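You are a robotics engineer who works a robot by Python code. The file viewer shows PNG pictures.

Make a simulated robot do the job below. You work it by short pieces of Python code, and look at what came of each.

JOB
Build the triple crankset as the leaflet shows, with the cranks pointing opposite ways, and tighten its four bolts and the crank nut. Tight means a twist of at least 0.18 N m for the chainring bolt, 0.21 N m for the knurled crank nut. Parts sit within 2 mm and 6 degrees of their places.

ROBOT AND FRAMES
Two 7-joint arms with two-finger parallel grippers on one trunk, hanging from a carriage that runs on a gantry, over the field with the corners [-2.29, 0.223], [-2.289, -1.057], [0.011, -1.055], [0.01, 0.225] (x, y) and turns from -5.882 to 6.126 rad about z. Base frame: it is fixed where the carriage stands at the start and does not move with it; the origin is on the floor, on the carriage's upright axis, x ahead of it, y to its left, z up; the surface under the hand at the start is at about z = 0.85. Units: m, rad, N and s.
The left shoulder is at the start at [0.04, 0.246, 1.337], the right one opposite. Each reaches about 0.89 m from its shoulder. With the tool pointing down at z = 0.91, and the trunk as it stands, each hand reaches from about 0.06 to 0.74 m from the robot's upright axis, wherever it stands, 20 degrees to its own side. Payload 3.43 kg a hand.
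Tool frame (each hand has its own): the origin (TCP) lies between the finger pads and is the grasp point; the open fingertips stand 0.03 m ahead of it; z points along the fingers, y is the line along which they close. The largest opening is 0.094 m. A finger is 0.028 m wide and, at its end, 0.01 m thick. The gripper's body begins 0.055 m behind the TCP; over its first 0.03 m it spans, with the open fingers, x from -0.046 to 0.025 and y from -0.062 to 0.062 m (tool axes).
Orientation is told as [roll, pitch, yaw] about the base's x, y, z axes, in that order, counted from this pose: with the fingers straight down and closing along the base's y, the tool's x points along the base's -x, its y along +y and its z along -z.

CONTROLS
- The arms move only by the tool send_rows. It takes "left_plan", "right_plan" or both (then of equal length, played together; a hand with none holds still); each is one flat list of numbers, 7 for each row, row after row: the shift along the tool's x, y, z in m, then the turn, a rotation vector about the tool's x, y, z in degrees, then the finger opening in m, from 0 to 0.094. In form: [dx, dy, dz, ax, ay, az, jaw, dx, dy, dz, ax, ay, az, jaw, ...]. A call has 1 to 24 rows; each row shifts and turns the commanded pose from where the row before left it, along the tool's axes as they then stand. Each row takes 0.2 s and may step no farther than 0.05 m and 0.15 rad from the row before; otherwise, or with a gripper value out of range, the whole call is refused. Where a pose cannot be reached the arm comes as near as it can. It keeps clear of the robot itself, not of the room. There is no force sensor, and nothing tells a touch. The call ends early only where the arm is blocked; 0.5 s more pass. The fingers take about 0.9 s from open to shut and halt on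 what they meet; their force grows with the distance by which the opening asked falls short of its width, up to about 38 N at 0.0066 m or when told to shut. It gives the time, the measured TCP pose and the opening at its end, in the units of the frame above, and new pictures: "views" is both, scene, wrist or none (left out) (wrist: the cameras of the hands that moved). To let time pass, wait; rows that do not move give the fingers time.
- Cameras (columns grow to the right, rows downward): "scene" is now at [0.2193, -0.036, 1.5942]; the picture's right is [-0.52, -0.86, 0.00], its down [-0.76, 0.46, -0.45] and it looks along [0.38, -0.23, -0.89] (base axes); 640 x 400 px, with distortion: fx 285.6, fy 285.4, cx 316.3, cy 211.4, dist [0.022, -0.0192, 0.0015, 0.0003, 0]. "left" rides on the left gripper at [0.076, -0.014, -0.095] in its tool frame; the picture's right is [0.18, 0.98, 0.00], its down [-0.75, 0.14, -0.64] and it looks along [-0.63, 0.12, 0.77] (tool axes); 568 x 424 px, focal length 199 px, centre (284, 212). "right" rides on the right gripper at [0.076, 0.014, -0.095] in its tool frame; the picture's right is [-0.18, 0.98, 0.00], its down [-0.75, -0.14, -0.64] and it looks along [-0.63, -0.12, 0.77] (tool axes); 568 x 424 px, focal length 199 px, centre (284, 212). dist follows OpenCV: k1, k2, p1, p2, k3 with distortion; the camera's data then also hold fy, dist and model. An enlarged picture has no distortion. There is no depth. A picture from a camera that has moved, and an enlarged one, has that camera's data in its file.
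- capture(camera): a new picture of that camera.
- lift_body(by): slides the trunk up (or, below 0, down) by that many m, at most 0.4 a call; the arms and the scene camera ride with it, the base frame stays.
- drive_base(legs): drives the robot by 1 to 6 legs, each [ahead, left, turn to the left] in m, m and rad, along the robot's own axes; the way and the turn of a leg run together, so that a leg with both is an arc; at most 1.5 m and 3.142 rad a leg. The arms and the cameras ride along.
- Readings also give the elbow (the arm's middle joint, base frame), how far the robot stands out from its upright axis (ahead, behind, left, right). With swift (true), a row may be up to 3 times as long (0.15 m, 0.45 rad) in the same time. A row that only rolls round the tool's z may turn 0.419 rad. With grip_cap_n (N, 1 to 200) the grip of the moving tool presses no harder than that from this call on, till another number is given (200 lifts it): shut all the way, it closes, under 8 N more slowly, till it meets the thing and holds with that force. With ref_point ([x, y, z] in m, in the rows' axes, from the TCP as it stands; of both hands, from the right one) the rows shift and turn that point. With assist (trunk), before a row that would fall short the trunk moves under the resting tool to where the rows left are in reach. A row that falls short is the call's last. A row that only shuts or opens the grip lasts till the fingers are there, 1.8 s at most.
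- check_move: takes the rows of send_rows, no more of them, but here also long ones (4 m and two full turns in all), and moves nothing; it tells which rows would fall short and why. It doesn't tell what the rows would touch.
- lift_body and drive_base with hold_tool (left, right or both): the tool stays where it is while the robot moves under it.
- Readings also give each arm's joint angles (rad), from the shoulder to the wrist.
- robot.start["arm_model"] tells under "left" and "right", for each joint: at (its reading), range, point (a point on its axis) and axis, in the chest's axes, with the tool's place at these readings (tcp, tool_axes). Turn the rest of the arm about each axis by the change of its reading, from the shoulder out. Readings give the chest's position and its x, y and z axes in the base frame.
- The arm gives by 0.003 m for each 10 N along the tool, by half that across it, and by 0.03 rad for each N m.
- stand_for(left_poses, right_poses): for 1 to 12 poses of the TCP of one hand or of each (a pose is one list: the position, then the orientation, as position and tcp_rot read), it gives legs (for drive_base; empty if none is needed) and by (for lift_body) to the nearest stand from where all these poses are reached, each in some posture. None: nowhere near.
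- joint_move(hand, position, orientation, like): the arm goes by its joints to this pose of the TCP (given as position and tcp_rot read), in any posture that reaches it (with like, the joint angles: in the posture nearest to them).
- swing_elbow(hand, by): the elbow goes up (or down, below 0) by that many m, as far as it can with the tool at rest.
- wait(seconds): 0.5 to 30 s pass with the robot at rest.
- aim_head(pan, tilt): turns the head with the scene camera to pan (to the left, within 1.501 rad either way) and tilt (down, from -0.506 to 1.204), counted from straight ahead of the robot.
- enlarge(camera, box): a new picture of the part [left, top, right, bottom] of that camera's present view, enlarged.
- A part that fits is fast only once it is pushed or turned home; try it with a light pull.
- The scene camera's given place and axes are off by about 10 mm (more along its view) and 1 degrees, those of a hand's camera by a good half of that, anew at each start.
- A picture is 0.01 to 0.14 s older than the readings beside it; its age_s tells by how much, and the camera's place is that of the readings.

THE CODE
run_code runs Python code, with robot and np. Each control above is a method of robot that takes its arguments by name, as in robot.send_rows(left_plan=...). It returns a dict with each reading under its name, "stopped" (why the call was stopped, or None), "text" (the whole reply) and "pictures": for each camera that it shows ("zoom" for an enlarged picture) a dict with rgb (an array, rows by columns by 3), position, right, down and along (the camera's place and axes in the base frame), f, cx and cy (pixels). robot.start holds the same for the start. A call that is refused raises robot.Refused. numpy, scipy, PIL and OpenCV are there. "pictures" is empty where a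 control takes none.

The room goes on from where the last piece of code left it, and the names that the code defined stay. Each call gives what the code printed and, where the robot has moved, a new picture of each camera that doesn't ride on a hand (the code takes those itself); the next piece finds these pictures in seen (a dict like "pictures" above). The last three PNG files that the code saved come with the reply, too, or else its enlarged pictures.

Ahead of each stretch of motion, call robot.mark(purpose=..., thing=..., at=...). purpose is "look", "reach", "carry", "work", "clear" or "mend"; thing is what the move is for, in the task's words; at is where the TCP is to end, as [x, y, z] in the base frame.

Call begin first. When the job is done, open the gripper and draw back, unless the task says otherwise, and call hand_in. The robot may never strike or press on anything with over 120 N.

Request:
begin()

```text
The code runs in /workdir/runs/start0.
time: 0.0
left_position: [0.5314, 0.0594, 1.2463]
left_tcp_rot: [0.001, -0.002, -0.001]
left_width: 0.0941
left_joint angles: [2.136, 0.175, -1.923, 1.368, -1.459, 0.593, 2.697]
left_elbow: [0.3307, 0.2775, 1.508]
right_position: [0.4324, -0.3148, 1.1766]
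right_tcp_rot: [-0.001, -0.001, 0.001]
right_width: 0.094
right_joint angles: [-0.538, 2.398, 0.508, 2.066, -1.038, 0.499, 2.635]
right_elbow: [0.198, -0.4634, 1.546]
trunk travel left (down, up): [-0.65, 0.131]
robot x, y, heading: [-0.0, -0.0014, 0.0]
stands out: [0.584, 0.094, 0.354, 0.548]
chest position: [0.0003, 0.0007, 1.3362]
chest axes: [[1.0, 0.0, 0.0], [0.0, 1.0, 0.0], [0.0, 0.0, 1.0]]
head pan, tilt: [-0.545, 1.107]
at 0 s; pictures: scene
```

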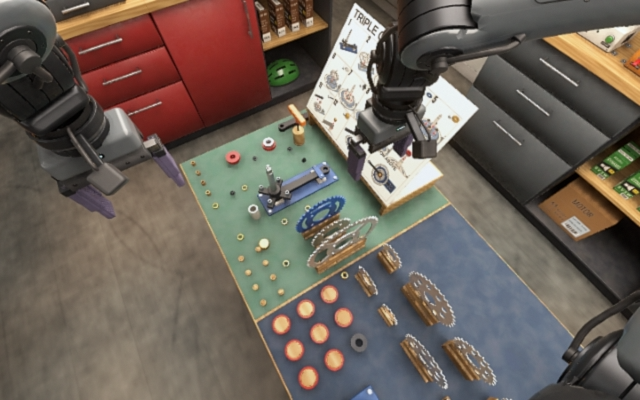

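```python
from PIL import Image
import os, json
print(robot.start.keys())
print(robot.start['text'])
print(robot.start['arm_model'])
def save(p,name,scale=1):
    im=Image.fromarray(p['rgb'].astype(np.uint8))
    if scale!=1: im=im.resize((int(im.width*scale),int(im.height*scale)),Image.LANCZOS)
    im.save(name)
r=robot.capture(camera='left'); L0=r['pictures']['left']; save(L0,'l0.png',2)
r=robot.capture(camera='right'); R0=r['pictures']['right']; save(R0,'r0.png',2)
print({k:v for k,v in R0.items() if k!='rgb'})
r=robot.enlarge(camera='scene',box=[290,0,490,210]); Z=r['pictures']['zoom']; save(Z,'z0.png')
print({k:v for k,v in Z.items() if k!='rgb'}, Z['rgb'].shape)
```

```text
dict_keys(['stopped', 'text', 'time', 'left_position', 'left_tcp_rot', 'left_width', 'left_joint angles', 'left_elbow', 'right_position', 'right_tcp_rot', 'right_width', 'right_joint angles', 'right_elbow', 'trunk travel left (down, up)', 'robot x, y, heading', 'stands out', 'chest position', 'chest axes', 'head pan, tilt', 'pictures', 'arm_model'])
time: 0.0
left_position: [0.5314, 0.0594, 1.2463]
left_tcp_rot: [0.001, -0.002, -0.001]
left_width: 0.0941
left_joint angles: [2.136, 0.175, -1.923, 1.368, -1.459, 0.593, 2.697]
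left_elbow: [0.3307, 0.2775, 1.508]
right_position: [0.4324, -0.3148, 1.1766]
right_tcp_rot: [-0.001, -0.001, 0.001]
right_width: 0.094
right_joint angles: [-0.538, 2.398, 0.508, 2.066, -1.038, 0.499, 2.635]
right_elbow: [0.198, -0.4634, 1.546]
trunk travel left (down, up): [-0.65, 0.131]
robot x, y, heading: [-0.0, -0.0014, 0.0]
stands out: [0.584, 0.094, 0.354, 0.548]
chest position: [0.0003, 0.0007, 1.3362]
chest axes: [[1.0, 0.0, 0.0], [0.0, 1.0, 0.0], [0.0, 0.0, 1.0]]
head pan, tilt: [-0.545, 1.107]
{'left': {'at': [2.13698, 0.17488, -1.92248, 1.36747, -1.45997, 0.59289, 2.69636], 'range': [[-1.15192, 2.96706], [-0.40143, 2.56563], [-2.56563, 2.56563], [0.03491, 2.51327], [-1.46608, 1.46608], [-2.00713, 2.00713], [-3.00197, 3.00197]], 'point': [[0.04, 0.1732, 0.0], [0.04, 0.2462, 0.0], [0.1245, 0.2639, 0.0537], [0.3316, 0.2762, 0.1727], [0.492, 0.041, 0.164], [0.5314, 0.0599, 0.0992], [0.5313, 0.0599, 0.0442]], 'axis': [[0.0, -1.0, 0.0], [-0.5365, 0.0, 0.8439], [-0.831, -0.1739, -0.5283], [0.4531, 0.3393, -0.8244], [-0.7488, -0.357, -0.5585], [-0.4307, 0.9025, 0.0006], [0.0006, -0.0004, 1.0]], 'slides': [False, False, False, False, False, False, False], 'tcp': [0.5313, 0.0599, -0.0908], 'tool_axes': [[-1.0, -0.0001, 0.0006], [-0.0001, 1.0, 0.0004], [-0.0006, 0.0004, -1.0]]}, 'right': {'at': [-0.53686, 2.39861, 0.50702, 2.06595, -1.03795, 0.49916, 2.63615], 'range': [[-1.15192, 2.96706], [-0.40143, 2.56563], [-2.56563, 2.56563], [0.03491, 2.51327], [-1.46608, 1.46608], [-2.00713, 2.00713], [-3.00197, 3.00197]], 'point': [[0.04, -0.1732, 0.0], [0.04, -0.2462, 0.0], [0.0783, -0.3149, 0.0643], [0.1963, -0.4642, 0.2093], [0.3986, -0.2975, 0.0981], [0.4314, -0.3155, 0.0295], [0.4314, -0.3155, -0.0255]], 'axis': [[0.0, -1.0, 0.0], [-0.8593, 0.0, 0.5114], [0.3766, -0.6765,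 0.6328], [-0.1149, 0.6437, 0.7566], [0.7681, -0.4254, 0.4786], [0.4843, 0.8749, 0.0004], [0.0002, 0.0004, -1.0]], 'slides': [False, False, False, False, False, False, False], 'tcp': [0.4314, -0.3155, -0.1605], 'tool_axes': [[-1.0, 0.0001, -0.0002], [0.0001, 1.0, 0.0004], [0.0002, 0.0004, -1.0]]}}
{'position': array([ 0.3557, -0.3001,  1.272 ]), 'right': array([1.842e-01, 9.829e-01, 5.000e-04]), 'down': array([ 0.7529, -0.1414,  0.6428]), 'along': array([ 0.6319, -0.1179, -0.766 ]), 'f': 198.8, 'cx': 284.0, 'cy': 212.0, 'age_s': 0.04}
{'position': array([ 0.2193, -0.036 ,  1.5942]), 'right': array([-0.5181, -0.8553,  0.    ]), 'down': array([-0.7649,  0.4633, -0.4476]), 'along': array([ 0.3828, -0.2319, -0.8942]), 'f': 539.4, 'cx': 181.2, 'cy': 399.3, 'age_s': 0.026} (397, 640, 3)
at 0 s; pictures: l0.png, r0.png, z0.png
```

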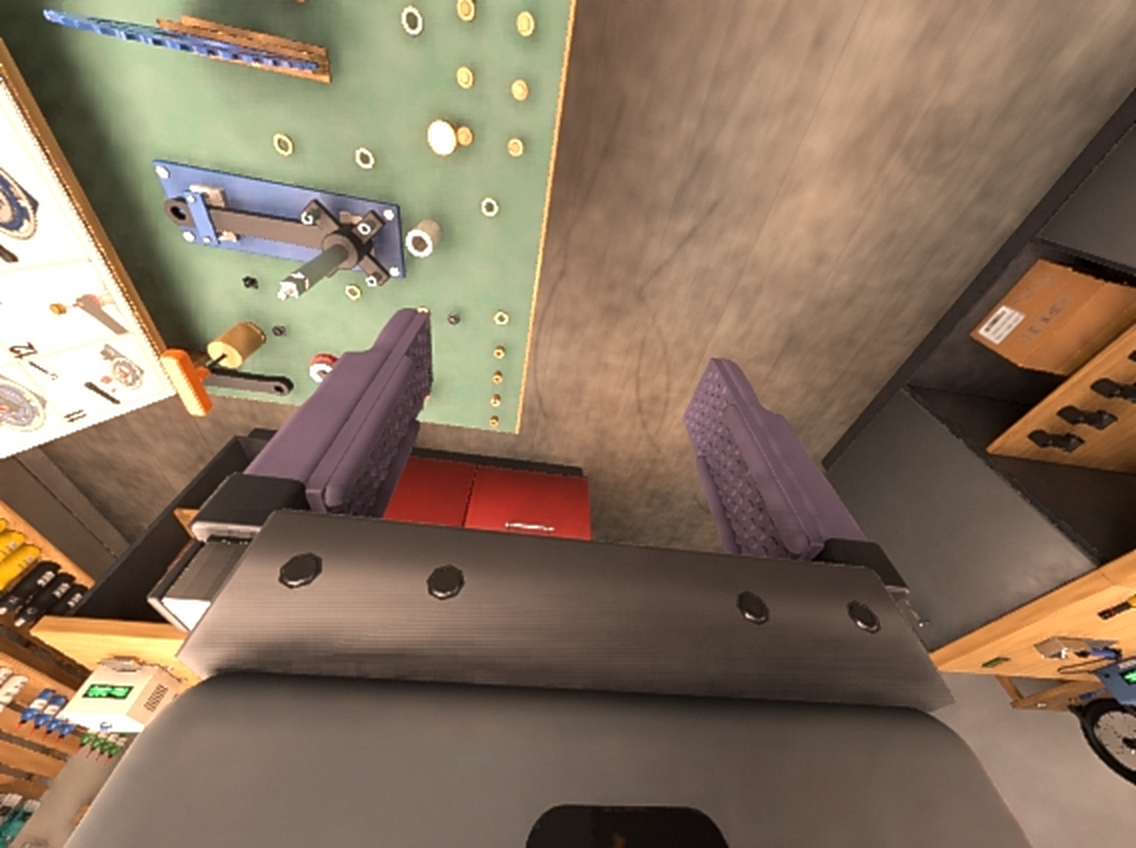

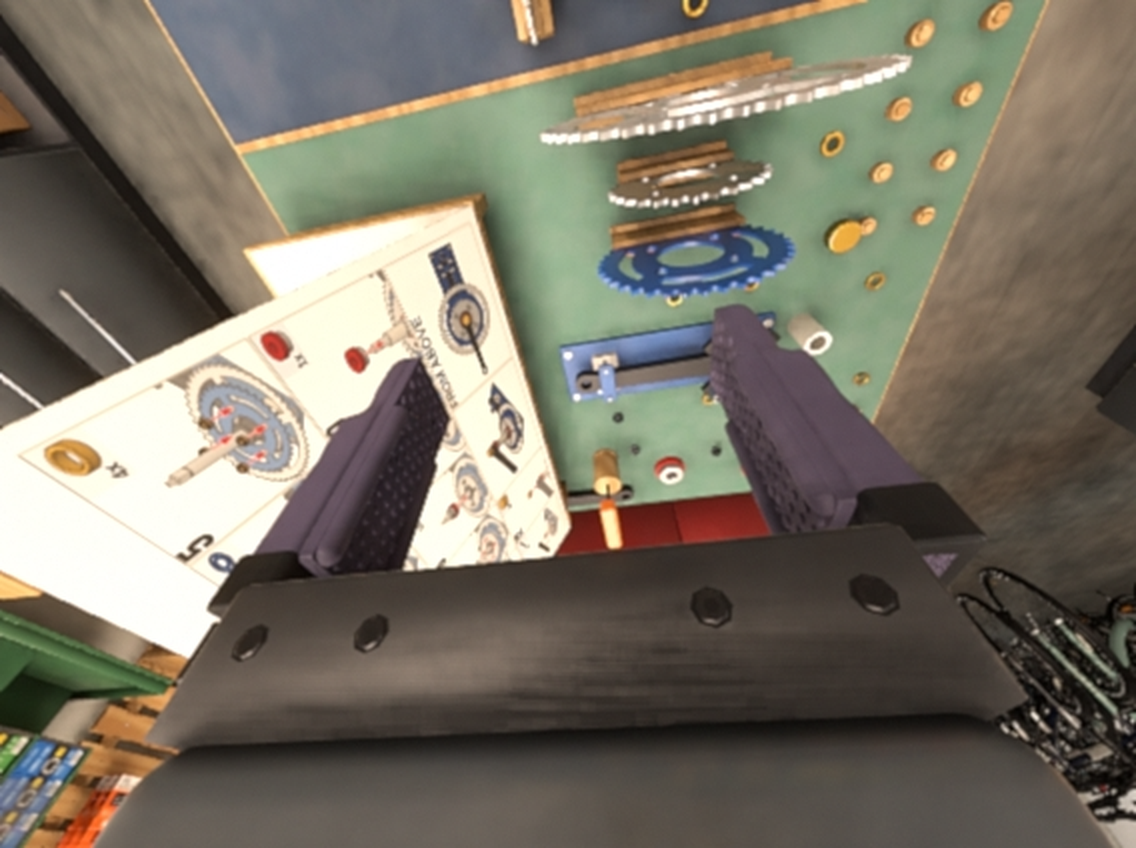

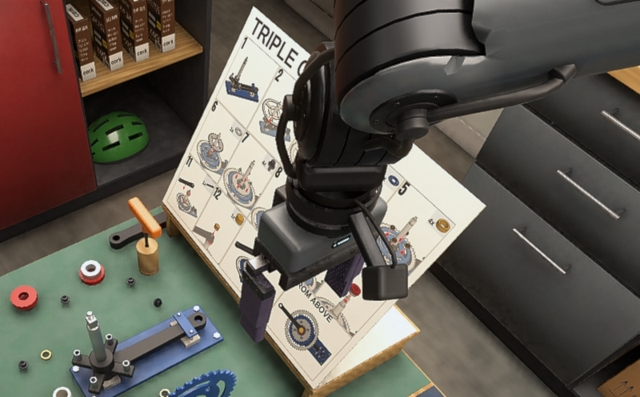

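```python
def zoom(cam,box,name=None,scale=1):
    r=robot.enlarge(camera=cam,box=[int(v) for v in box]); Z=r['pictures']['zoom']
    if name: save(Z,name,scale)
    return Z
S0=robot.start['pictures']['scene']
Za=zoom('scene',[175,100,335,200],'za.png',2)
Zb=zoom('scene',[200,160,360,260],'zb.png',2)
Zc=zoom('scene',[225,215,385,315],'zc.png',2)
for Z in (Za,Zb,Zc): print({k:v for k,v in Z.items() if k!='rgb'}, Z['rgb'].shape)
```

```text
{'position': array([ 0.2193, -0.036 ,  1.5942]), 'right': array([-0.5181, -0.8553,  0.    ]), 'down': array([-0.7649,  0.4633, -0.4476]), 'along': array([ 0.3828, -0.2319, -0.8942]), 'f': 1134.3, 'cx': 562.4, 'cy': 442.1, 'age_s': 0.026} (397, 640, 3)
{'position': array([ 0.2193, -0.036 ,  1.5942]), 'right': array([-0.5181, -0.8553,  0.    ]), 'down': array([-0.7649,  0.4633, -0.4476]), 'along': array([ 0.3828, -0.2319, -0.8942]), 'f': 1133.3, 'cx': 463.5, 'cy': 203.9, 'age_s': 0.026} (397, 640, 3)
{'position': array([ 0.2193, -0.036 ,  1.5942]), 'right': array([-0.5181, -0.8553,  0.    ]), 'down': array([-0.7649,  0.4633, -0.4476]), 'along': array([ 0.3828, -0.2319, -0.8942]), 'f': 1136.3, 'cx': 364.8, 'cy': -14.2, 'age_s': 0.026} (397, 640, 3)
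at 0 s; pictures: za.png, zb.png, zc.png
```

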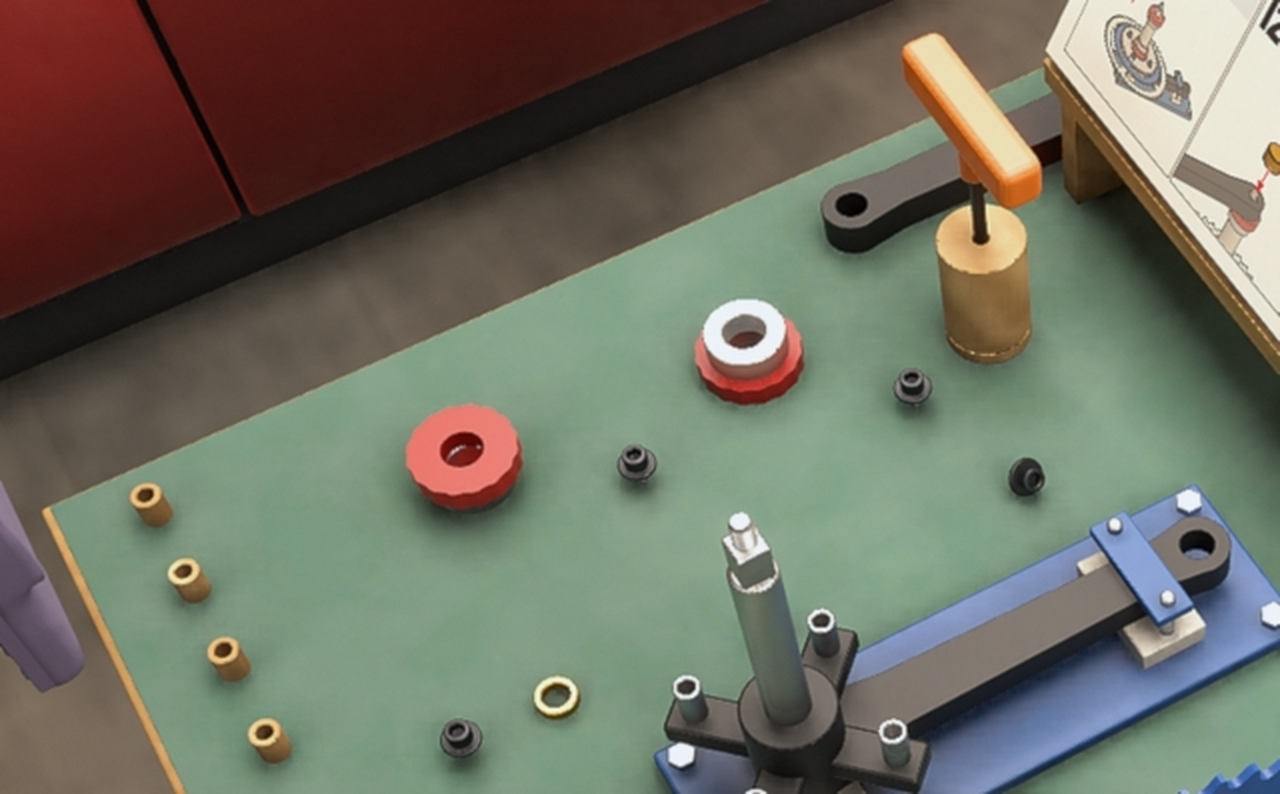

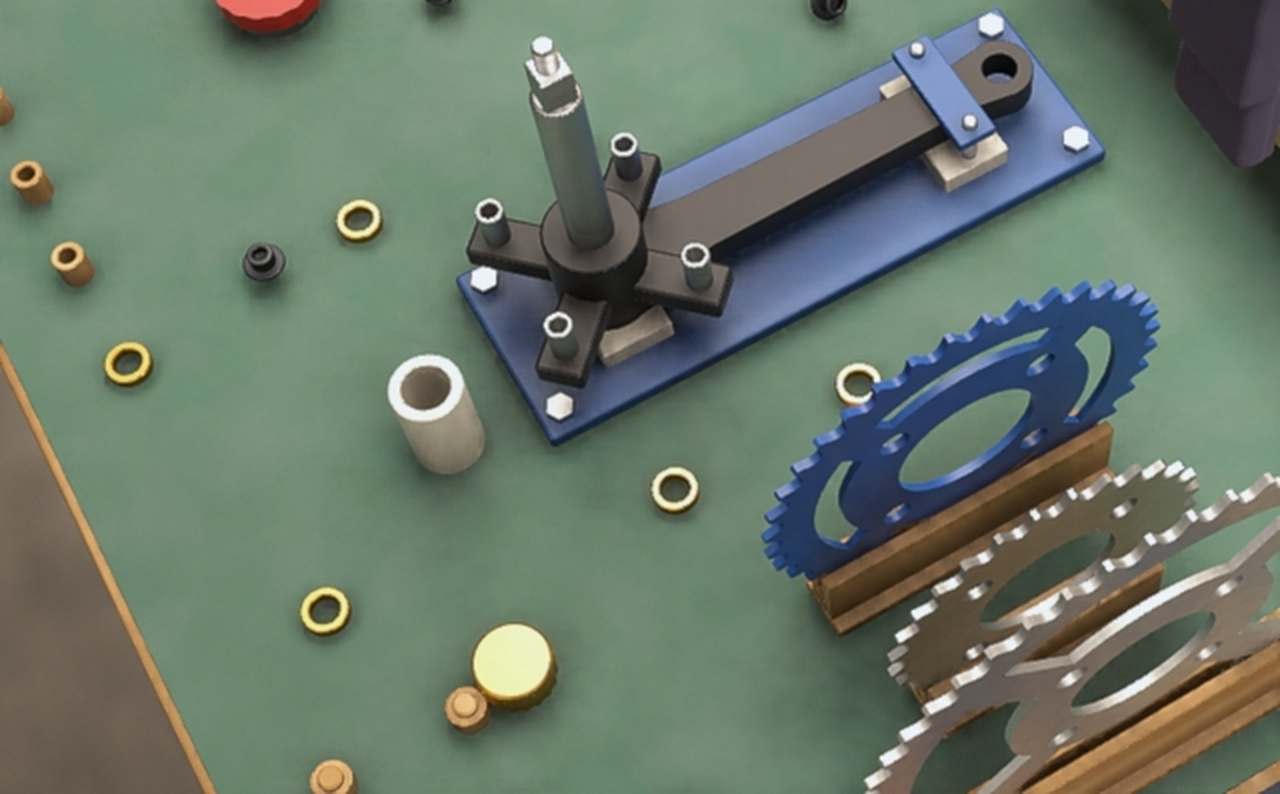

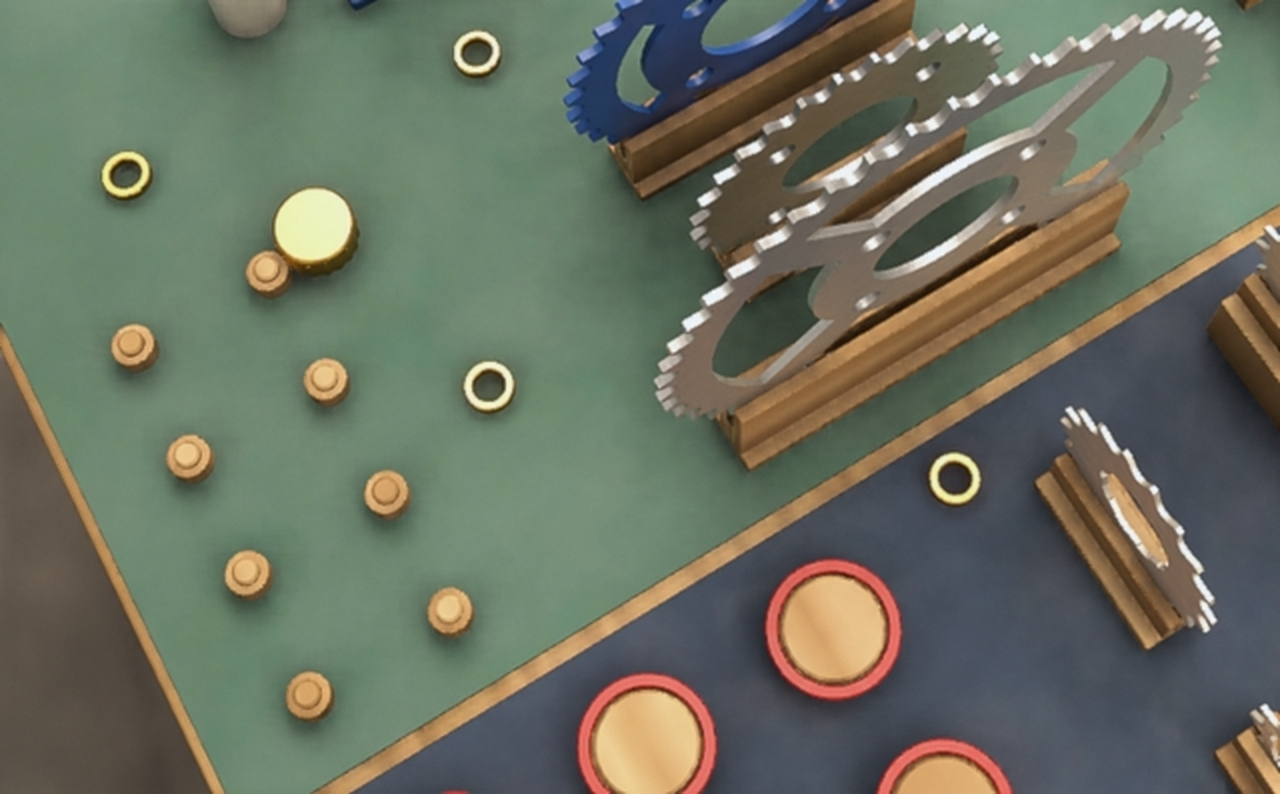

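```python
Z1=zoom('scene',[300,0,400,130],'za.png',2)
Z2=zoom('right',[0,90,290,300],'zb.png',2)
Z3=zoom('left',[0,20,200,240],'zc.png',2)
```

```text
at 0 s; pictures: za.png, zb.png, zc.png
```

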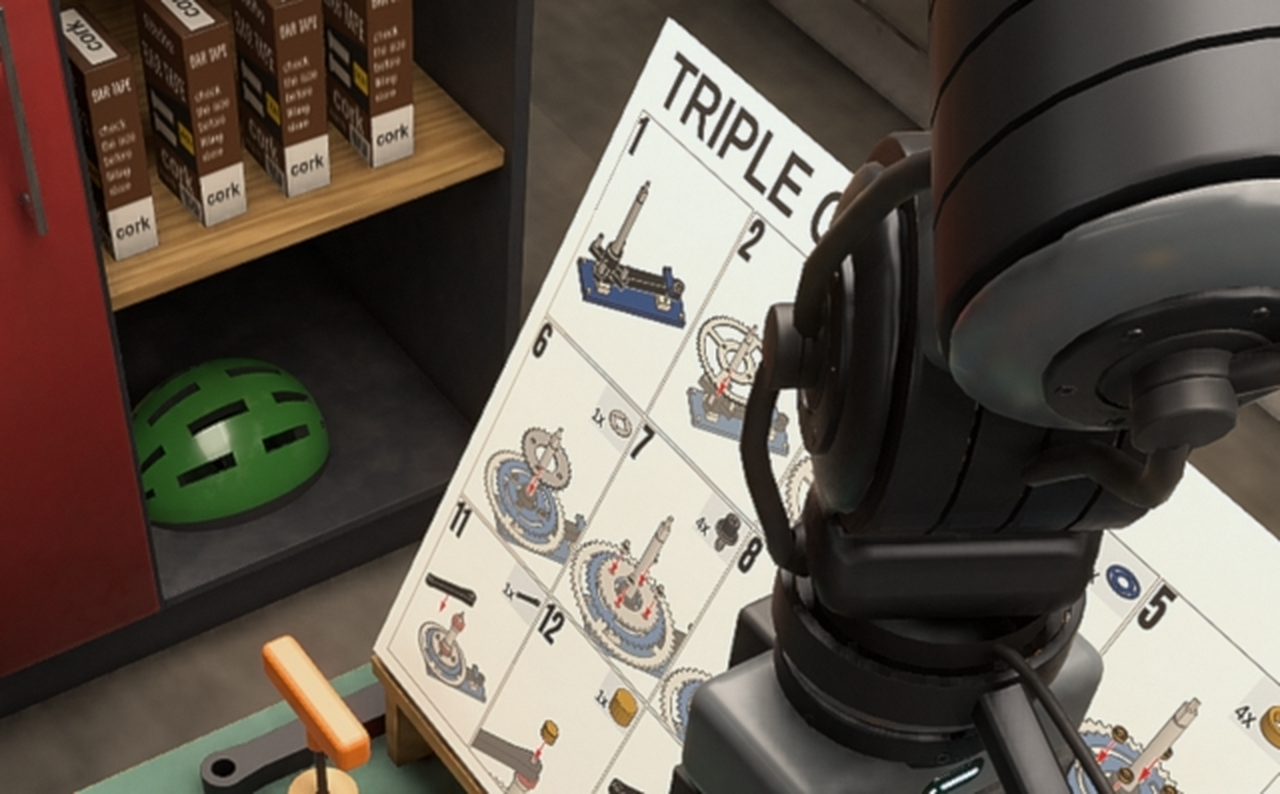

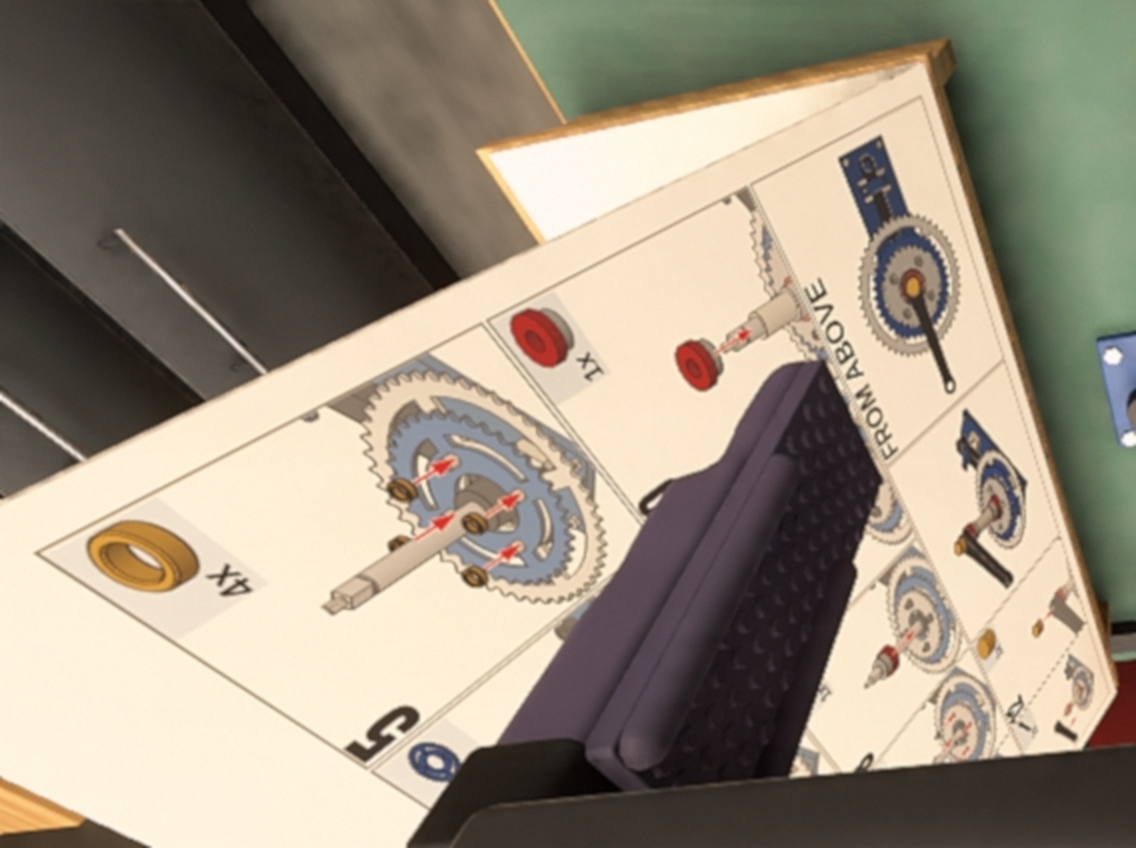

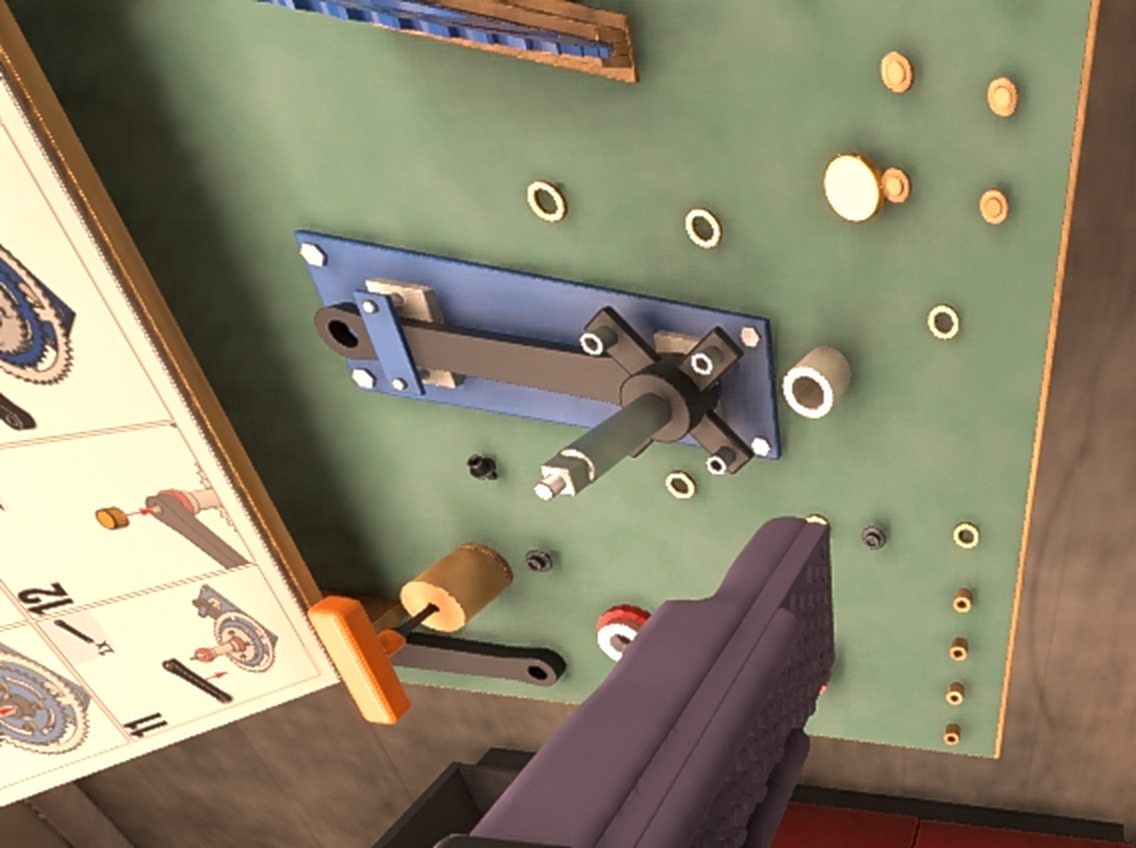

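```python
import cv2
from scipy.spatial.transform import Rotation as Rot
np.set_printoptions(precision=4,suppress=True,linewidth=150)
def ray(P,u,v,s=1):
    u=(u+0.5)/s-0.5; v=(v+0.5)/s-0.5
    if 'dist' in P and P['dist'] is not None:
        K=np.array([[P['f'],0,P['cx']],[0,P.get('fy',P['f']),P['cy']],[0,0,1]])
        x,y=cv2.undistortPoints(np.array([[[u,v]]],float),K,np.array(P['dist'],float))[0,0]
    else:
        x=(u-P['cx'])/P['f']; y=(v-P['cy'])/P['f']
    d=np.array(P['along'])+x*np.array(P['right'])+y*np.array(P['down'])
    return np.array(P['position'],float),d/np.linalg.norm(d)
def onz(P,u,v,z,s=1):
    o,d=ray(P,u,v,s); return o+d*(z-o[2])/d[2]
def tri(rays):
    A=np.zeros((3,3));b=np.zeros(3)
    for o,d in rays:
        M=np.eye(3)-np.outer(d,d);A+=M;b+=M@o
    p=np.linalg.solve(A,b)
    return p,[round(float(np.linalg.norm(np.cross(p-o,d))),4) for o,d in rays]
def proj(P,p,s=1):
    q=np.asarray(p,float)-P['position']
    x=q@P['right']/(q@P['along']); y=q@P['down']/(q@P['along'])
    if 'dist' in P and P['dist'] is not None:
        k1,k2,p1,p2,k3=P['dist']; r2=x*x+y*y; f=1+k1*r2+k2*r2*r2+k3*r2**3
        x,y=x*f+2*p1*x*y+p2*(r2+2*x*x), y*f+p1*(r2+2*y*y)+2*p2*x*y
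    u=P['cx']+P['f']*x; v=P['cy']+P.get('fy',P['f'])*y
    return np.stack([(u+0.5)*s-0.5,(v+0.5)*s-0.5],-1)
print({k:v for k,v in S0.items() if k!='rgb'})
pairs={'spindle_top':((542,46),(545,489)),'post_a':((489,211),(716,464)),'post_b':((558,325),(702,362)),'post_c':((695,257),(593,342)),
'sleeve_top':((427,387),(809,391)),'sp1':((675,489),(703,227)),'sp2':((858,384),(546,201)),'sp3':((325,610),(943,322)),'sp4':((128,363),(965,535)),'sp5':((359,219),(680,485)),
'nut':((514,662),(852,187)),'hole':((1000,68),(341,332)),'pb1':((560,406),(750,337)),'pb2':((484,279),(760,446)),'pb3':((1076,138),(313,254)),'pb4':((991,24),(363,378))}
for k,(a,b) in pairs.items():
    print(k,*tri([ray(Zb,*a,2),ray(Z3,*b,2)]))
for k,uv in {'LL':(307,108),'LR':(386,208),'UL':(355,3),'UR':(478,108),'c1':(181,163),'c2':(256,320),'c3':(449,205)}.items():
    print(k,onz(S0,*uv,0.85))
```

```text
{'position': array([ 0.2193, -0.036 ,  1.5942]), 'right': array([-0.5181, -0.8553,  0.    ]), 'down': array([-0.7649,  0.4633, -0.4476]), 'along': array([ 0.3828, -0.2319, -0.8942]), 'f': 285.6, 'cx': 316.3, 'cy': 211.4, 'fy': 285.4, 'dist': array([ 0.022 , -0.0192,  0.0015,  0.0003,  0.    ]), 'model': 'radial', 'age_s': 0.026}
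spindle_top [ 0.6075 -0.1409  1.0539] [0.0012, 0.0012]
post_a [ 0.6279 -0.1152  0.9576] [0.0005, 0.0005]
post_b [ 0.58   -0.1158  0.9556] [0.0003, 0.0003]
post_c [ 0.5821 -0.1665  0.9505] [0.0001, 0.0001]
sleeve_top [ 0.5873 -0.0708  0.9453] [0.0003, 0.0003]
sp1 [ 0.5341 -0.1282  0.9034] [0.0014, 0.0014]
sp2 [ 0.5378 -0.2011  0.9001] [0.0011, 0.0011]
sp3 [ 0.5514 -0.0112  0.912 ] [0.0025, 0.0025]
sp4 [0.6541 0.0088 0.9325] [0.0007, 0.0007]
sp5 [ 0.5751 -0.0727  1.0784] [0.0077, 0.0077]
nut [ 0.5039 -0.0552  0.912 ] [0.0023, 0.0023]
hole [ 0.6097 -0.3029  0.9226] [0.0003, 0.0003]
pb1 [ 0.5769 -0.1081  0.9122] [0.0009, 0.0009]
pb2 [ 0.6309 -0.107   0.917 ] [0.0001, 0.0001]
pb3 [ 0.582  -0.3189  0.9012] [0.0, 0.0]
pb4 [ 0.6399 -0.3186  0.9018] [0.0007, 0.0007]
LL [ 0.9069 -0.4139  0.85  ]
LR [ 0.4418 -0.4093  0.85  ]
UL [ 1.3582 -0.9322  0.85  ]
UR [ 0.5924 -0.9308  0.85  ]
c1 [0.9076 0.049  0.85  ]
c2 [0.3608 0.0503 0.85  ]
c3 [ 0.3543 -0.5732  0.85  ]
at 0 s; pictures: none, as the robot has not moved
```

```python
R0m=np.diag([-1.,1.,-1.])
def RPY(r,p,y): return Rot.from_euler('xyz',[r,p,y]).as_matrix()@R0m
def toRPY(R): return Rot.from_matrix(R@R0m).as_euler('xyz')
ST=dict(robot.start)
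def upd(r):
    for k,v in r.items():
        if k not in('pictures','text'): ST[k]=v
    return r
def pose(h): return np.array(ST[h+'_position'],float),RPY(*ST[h+'_tcp_rot'])
CMD={h:[*pose(h),0.094] for h in('left','right')}
def rows_from(h,poses):
    p,R,_=CMD[h]; out=[]
    for q,Q,w in poses:
        out+=list(R.T@(q-p))+list(np.degrees(Rot.from_matrix(R.T@Q).as_rotvec()))+[float(np.clip(w,0,0.094))]
        p,R=q,Q
    return [float(x) for x in out]
def seg(a,b,step=0.045,rstep=0.14,n=None):
    p,R,w=a;q,Q,x=b
    p=np.array(p,float);q=np.array(q,float)
    rv=Rot.from_matrix(R.T@Q).as_rotvec()
    if n is None: n=max(1,int(np.ceil(max(np.linalg.norm(q-p)/step,np.linalg.norm(rv)/rstep)-1e-9)))
    return [(p+(q-p)*t,R@Rot.from_rotvec(rv*t).as_matrix(),w+(x-w)*t) for t in np.arange(1,n+1)/n]
def status(h):
    p,R=pose(h);c=CMD[h]
    print(h,'t',ST['time'],'pos',p,'rpy deg',np.degrees(toRPY(R)).round(1),'w',ST[h+'_width'],'| err mm',((p-c[0])*1000).round(1),'deg',np.degrees(Rot.from_matrix(R@c[1].T).as_rotvec()).round(2),'q',ST[h+'_joint angles'],'stop',ST.get('stopped'))
tgt=(np.array([0.25,-0.33,1.22]),RPY(0,0,0),0.094)
ps=seg(CMD['right'],tgt)
print(robot.check_move(right_plan=rows_from('right',ps))['text'])
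robot.mark(purpose='look',thing='leaflet',at=[0.25,-0.33,1.22])
r=upd(robot.send_rows(right_plan=rows_from('right',ps),views='both'));CMD['right']=list(tgt)
print(r['text']);status('right')
R1=r['pictures']['right'];S1=r['pictures']['scene'];save(R1,'r1.png',2)
Zl=zoom('scene',[300,0,490,215],'za.png',2)
```

```text
right hand would fall short: row 4, 5 (row 4: joint 4, 5 at its end (1 is at the shoulder); short by 0.005 m and 0.0 rad; the last pose is in reach with the trunk moved by -0.1 m; with assist the robot looks for a place from which the rows are in reach)
time: 1.5
left_position: [0.5315, 0.0595, 1.2464]
left_tcp_rot: [0.001, -0.002, -0.001]
left_width: 0.0941
left_joint angles: [2.138, 0.175, -1.923, 1.367, -1.461, 0.593, 2.697]
left_elbow: [0.3307, 0.2775, 1.508]
right_position: [0.2908, -0.3278, 1.2096]
right_tcp_rot: [0.0, -0.002, 0.001]
right_width: 0.094
right_joint angles: [-0.159, 2.016, 0.557, 2.512, -1.396, 0.546, 2.723]
right_elbow: [0.0908, -0.5466, 1.4919]
right hand out of reach, approached as far as the arm can: row 4 (row 4: joint 4 at its end (1 is at the shoulder); short by 0.005 m and 0.0 rad)
right joints allow a turn about the tool's z of: [0.175, -5.585]
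trunk travel left (down, up): [-0.65, 0.131]
robot x, y, heading: [-0.0, -0.0014, 0.0]
stands out: [0.584, 0.094, 0.354, 0.623]
chest position: [0.0004, 0.0007, 1.336]
chest axes: [[1.0, 0.0, 0.0001], [0.0, 1.0, 0.0], [-0.0001, 0.0, 1.0]]
head pan, tilt: [-0.545, 1.107]
right t 1.5 pos [ 0.2908 -0.3278  1.2096] rpy deg [ 0.  -0.1  0.1] w 0.094 | err mm [ 40.8   2.2 -10.4] deg [ 0.   -0.11  0.06] q [-0.159, 2.016, 0.557, 2.512, -1.396, 0.546, 2.723] stop None
at 1 s; pictures: scene, r1.png, za.png
```

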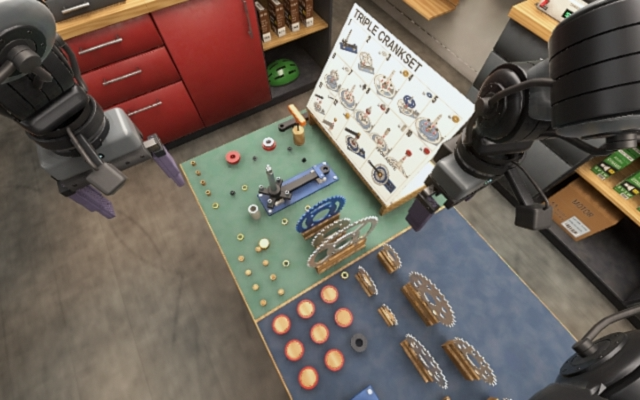

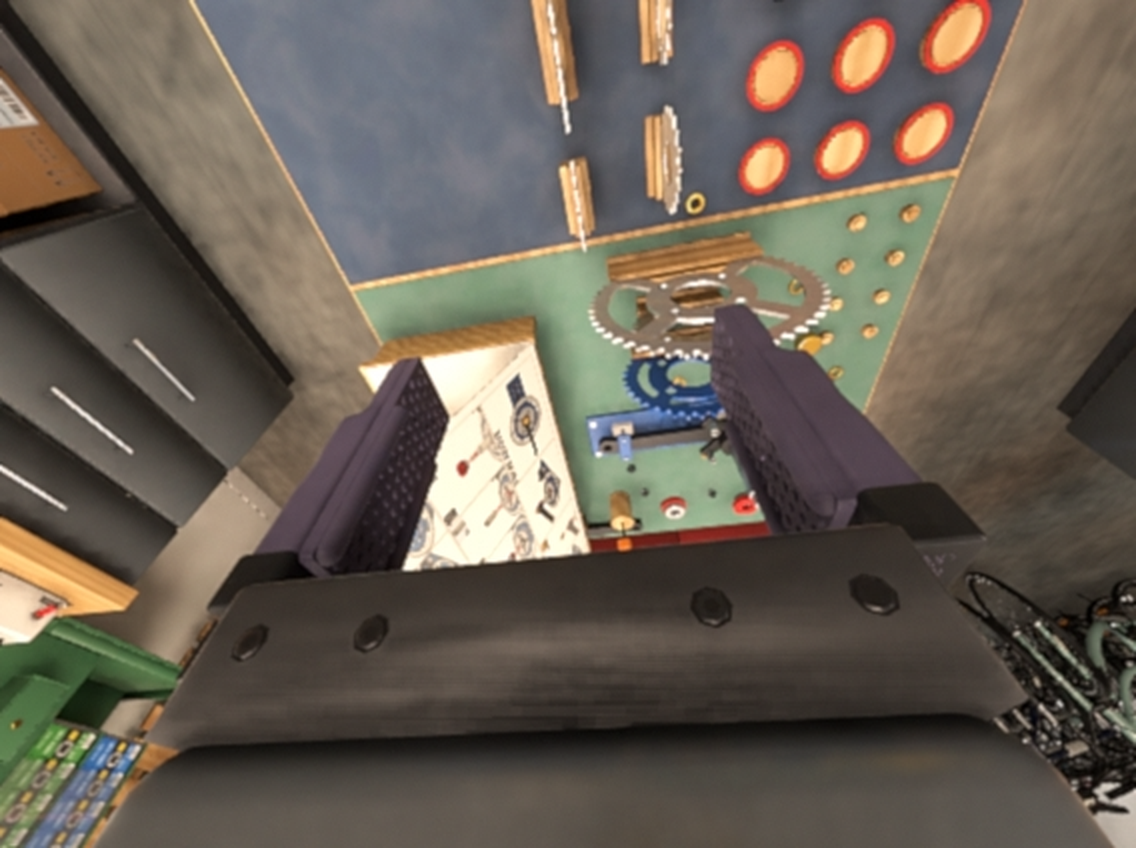

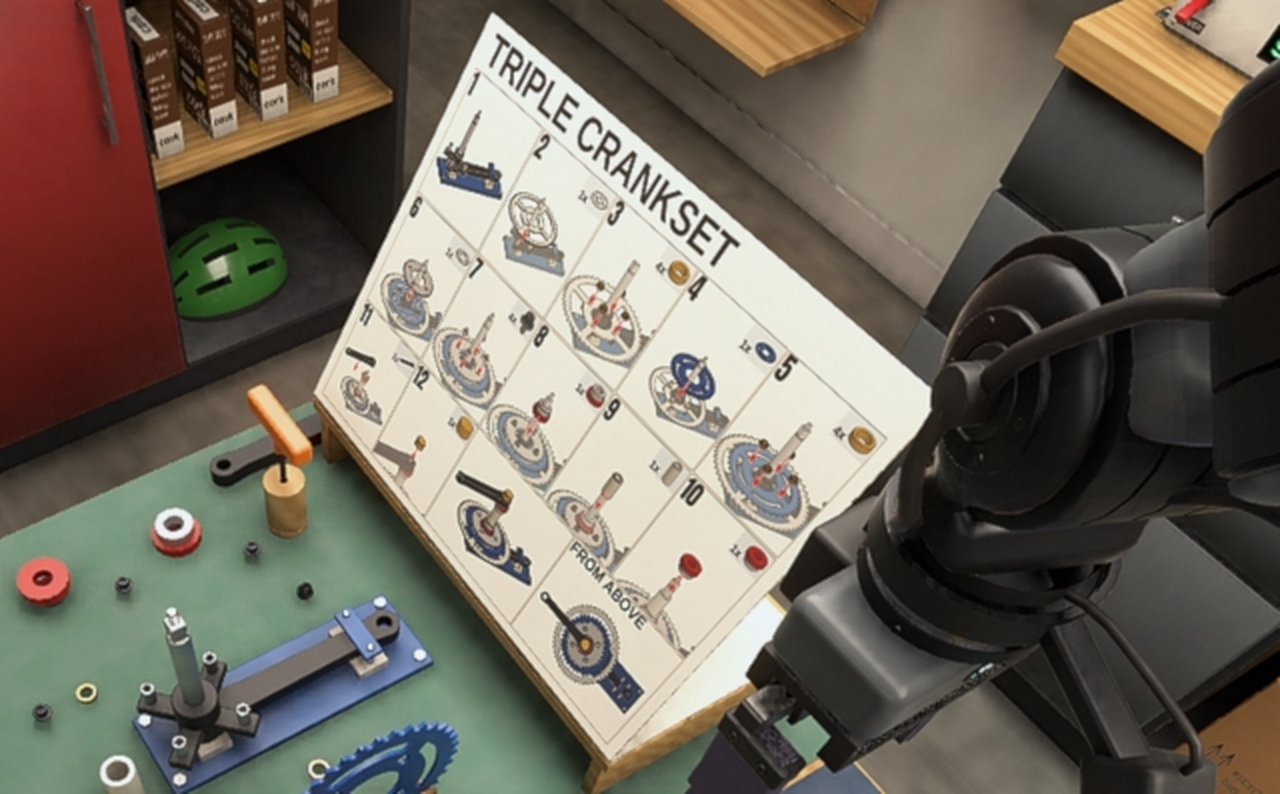

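```python
CMD['right']=[*pose('right'),0.094]
tiles=[]
for (l,t) in [(325,10),(300,60),(365,40),(330,95),(385,70),(345,140),(385,115),(320,50),(360,85)]:
    tiles.append(zoom('scene',[l,t,l+106,t+66]))
# leaflet corners in Zl (x2)
cs=[(492,13),(950,401),(609,765),(314,394)]
def raypix(P,u,v,s): return ray(P,u,v,s)[1]
def mosaic(W,H,corners_rays,tiles):
    out=np.zeros((H,W,3),np.float32);wt=np.zeros((H,W),np.float32)
    for T in tiles:
        pts=np.float32([proj(T,T['position']+d) for d in corners_rays])
        M=cv2.getPerspectiveTransform(pts,np.float32([[0,0],[W,0],[W,H],[0,H]]))
        im=cv2.warpPerspective(T['rgb'].astype(np.float32),M,(W,H),flags=cv2.INTER_CUBIC)
        m=np.zeros(T['rgb'].shape[:2],np.float32);m[4:-4,4:-4]=1
        m=cv2.warpPerspective(m,M,(W,H))*(T['f']/500)**6
        out+=im*m[...,None];wt+=m
    return np.clip(out/np.maximum(wt,1e-6)[...,None],0,255).astype(np.uint8)
leaf=mosaic(2000,1400,[raypix(Zl,*c,2) for c in cs],tiles+[Zl])
Image.fromarray(leaf[:,:1100]).save('za.png');Image.fromarray(leaf[:,900:]).save('zb.png')
```

```text
at 1 s; pictures: za.png, zb.png
```

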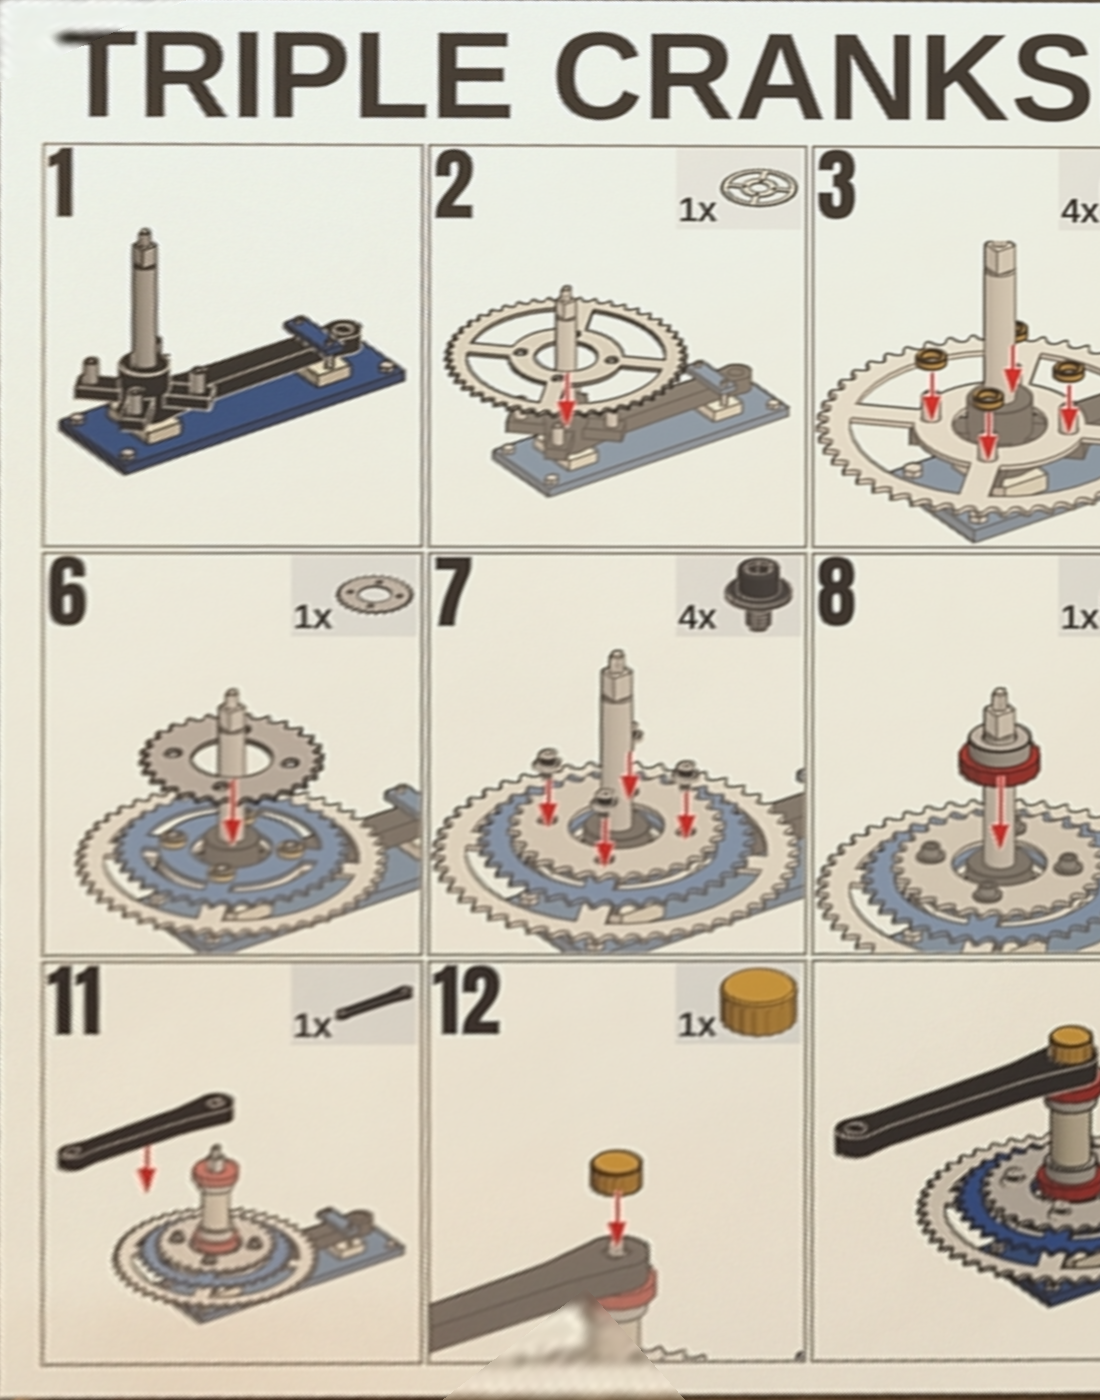

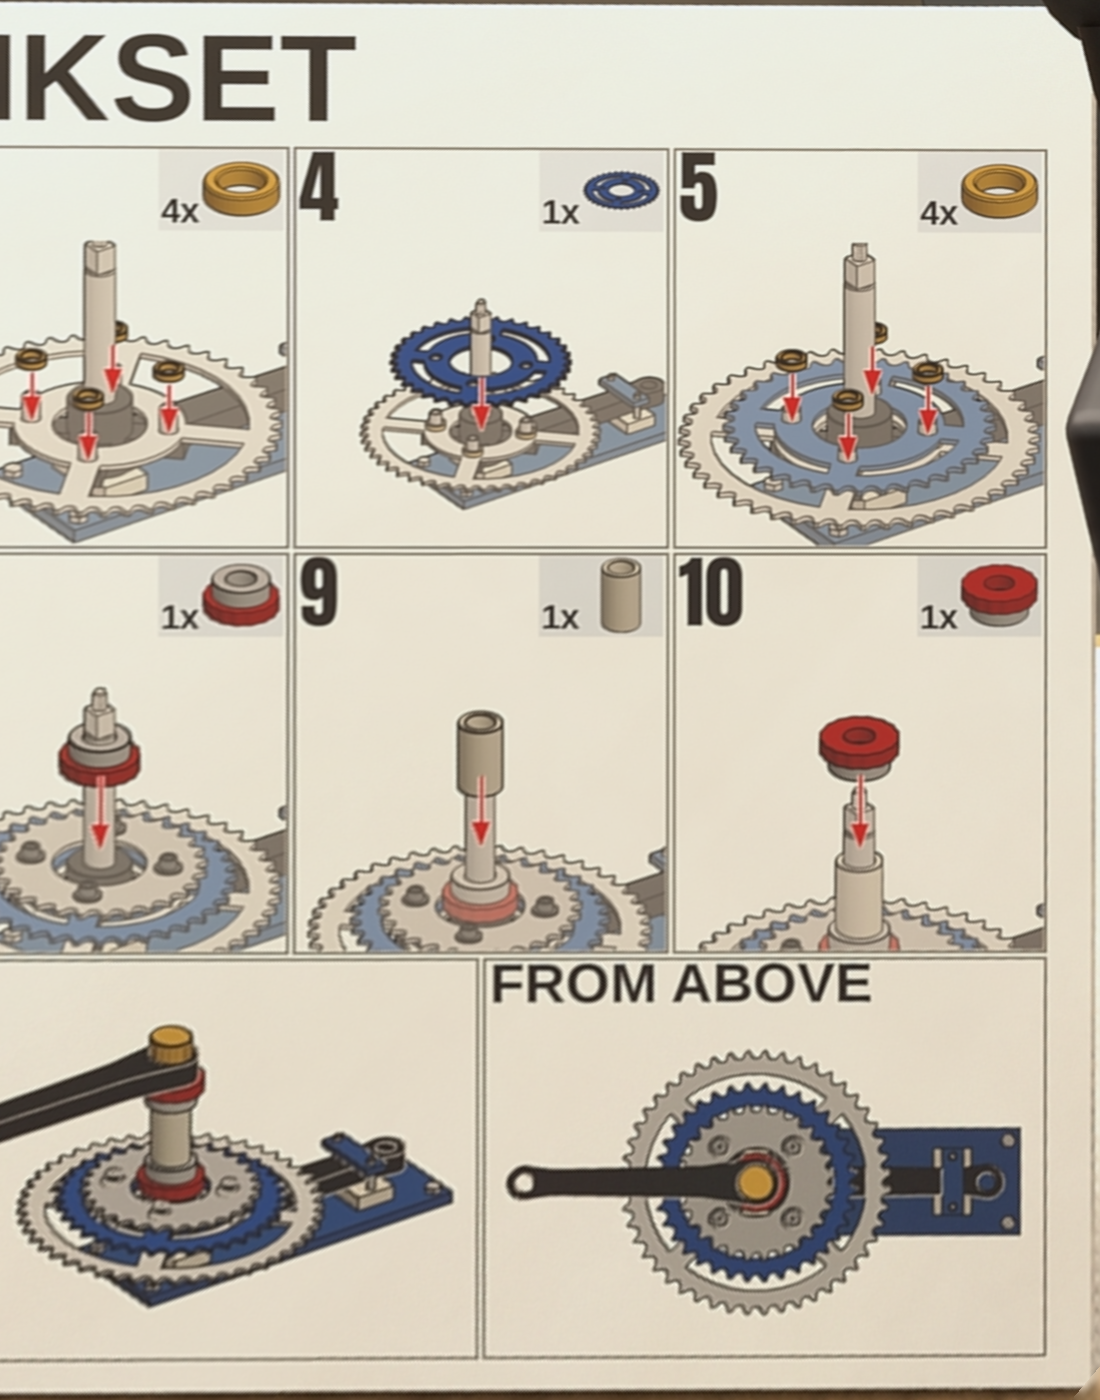

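```python
def pano(cam,box,mag=4,name=None):
    """stitch enlarged tiles to one pinhole picture"""
    l,t,rr,b=box
    Wc,Hc=(640,400) if cam=='scene' else (568,424)
    tw,th=Wc/mag,Hc/mag
    nx=max(1,int(np.ceil((rr-l-6)/(tw-6))));ny=max(1,int(np.ceil((b-t-6)/(th-6))))
    T=[]
    for y in (np.linspace(t,b-th,ny) if ny>1 else [(t+b-th)/2]):
        for x in (np.linspace(l,rr-tw,nx) if nx>1 else [(l+rr-tw)/2]):
            x=min(max(x,0),Wc-tw);y=min(max(y,0),Hc-th)
            T.append(zoom(cam,[round(x),round(y),round(x+tw),round(y+th)]))
    f0,cx0,cy0=(285.6,316.3,211.4) if cam=='scene' else (198.8,284.,212.)
    P={k:T[0][k] for k in('position','right','down','along')}
    P['f']=f0*mag;P['cx']=(cx0-l)*mag;P['cy']=(cy0-t)*mag
    W,H=int((rr-l)*mag),int((b-t)*mag)
    out=np.zeros((H,W,3),np.float32);wt=np.zeros((H,W),np.float32)
    for Z in T:
        s=P['f']/Z['f'];M=np.array([[s,0,P['cx']-s*Z['cx']],[0,s,P['cy']-s*Z['cy']]])
        im=cv2.warpAffine(Z['rgb'].astype(np.float32),M,(W,H),flags=cv2.INTER_CUBIC,borderMode=cv2.BORDER_REPLICATE)
        m=np.zeros(Z['rgb'].shape[:2],np.uint8);m[1:-1,1:-1]=1
        m=np.minimum(cv2.distanceTransform(m,cv2.DIST_L1,3),12)
        m=cv2.warpAffine(m,M,(W,H))
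        out+=im*m[...,None];wt+=m
    P['rgb']=np.clip(out/np.maximum(wt,1e-6)[...,None],0,255).astype(np.uint8)
    P['cam']=cam
    if cam!='scene': P['tcp']=pose(cam);P['w']=ST[cam+'_width']
    if name: save(P,name)
    return P
PS1=pano('scene',[175,95,415,315],6,'za.png')
PL0=pano('left',[20,0,290,230],6,'zb.png')
PR1=pano('right',[260,70,490,290],6,'zc.png')
```

```text
at 1 s; pictures: za.png, zb.png, zc.png
```

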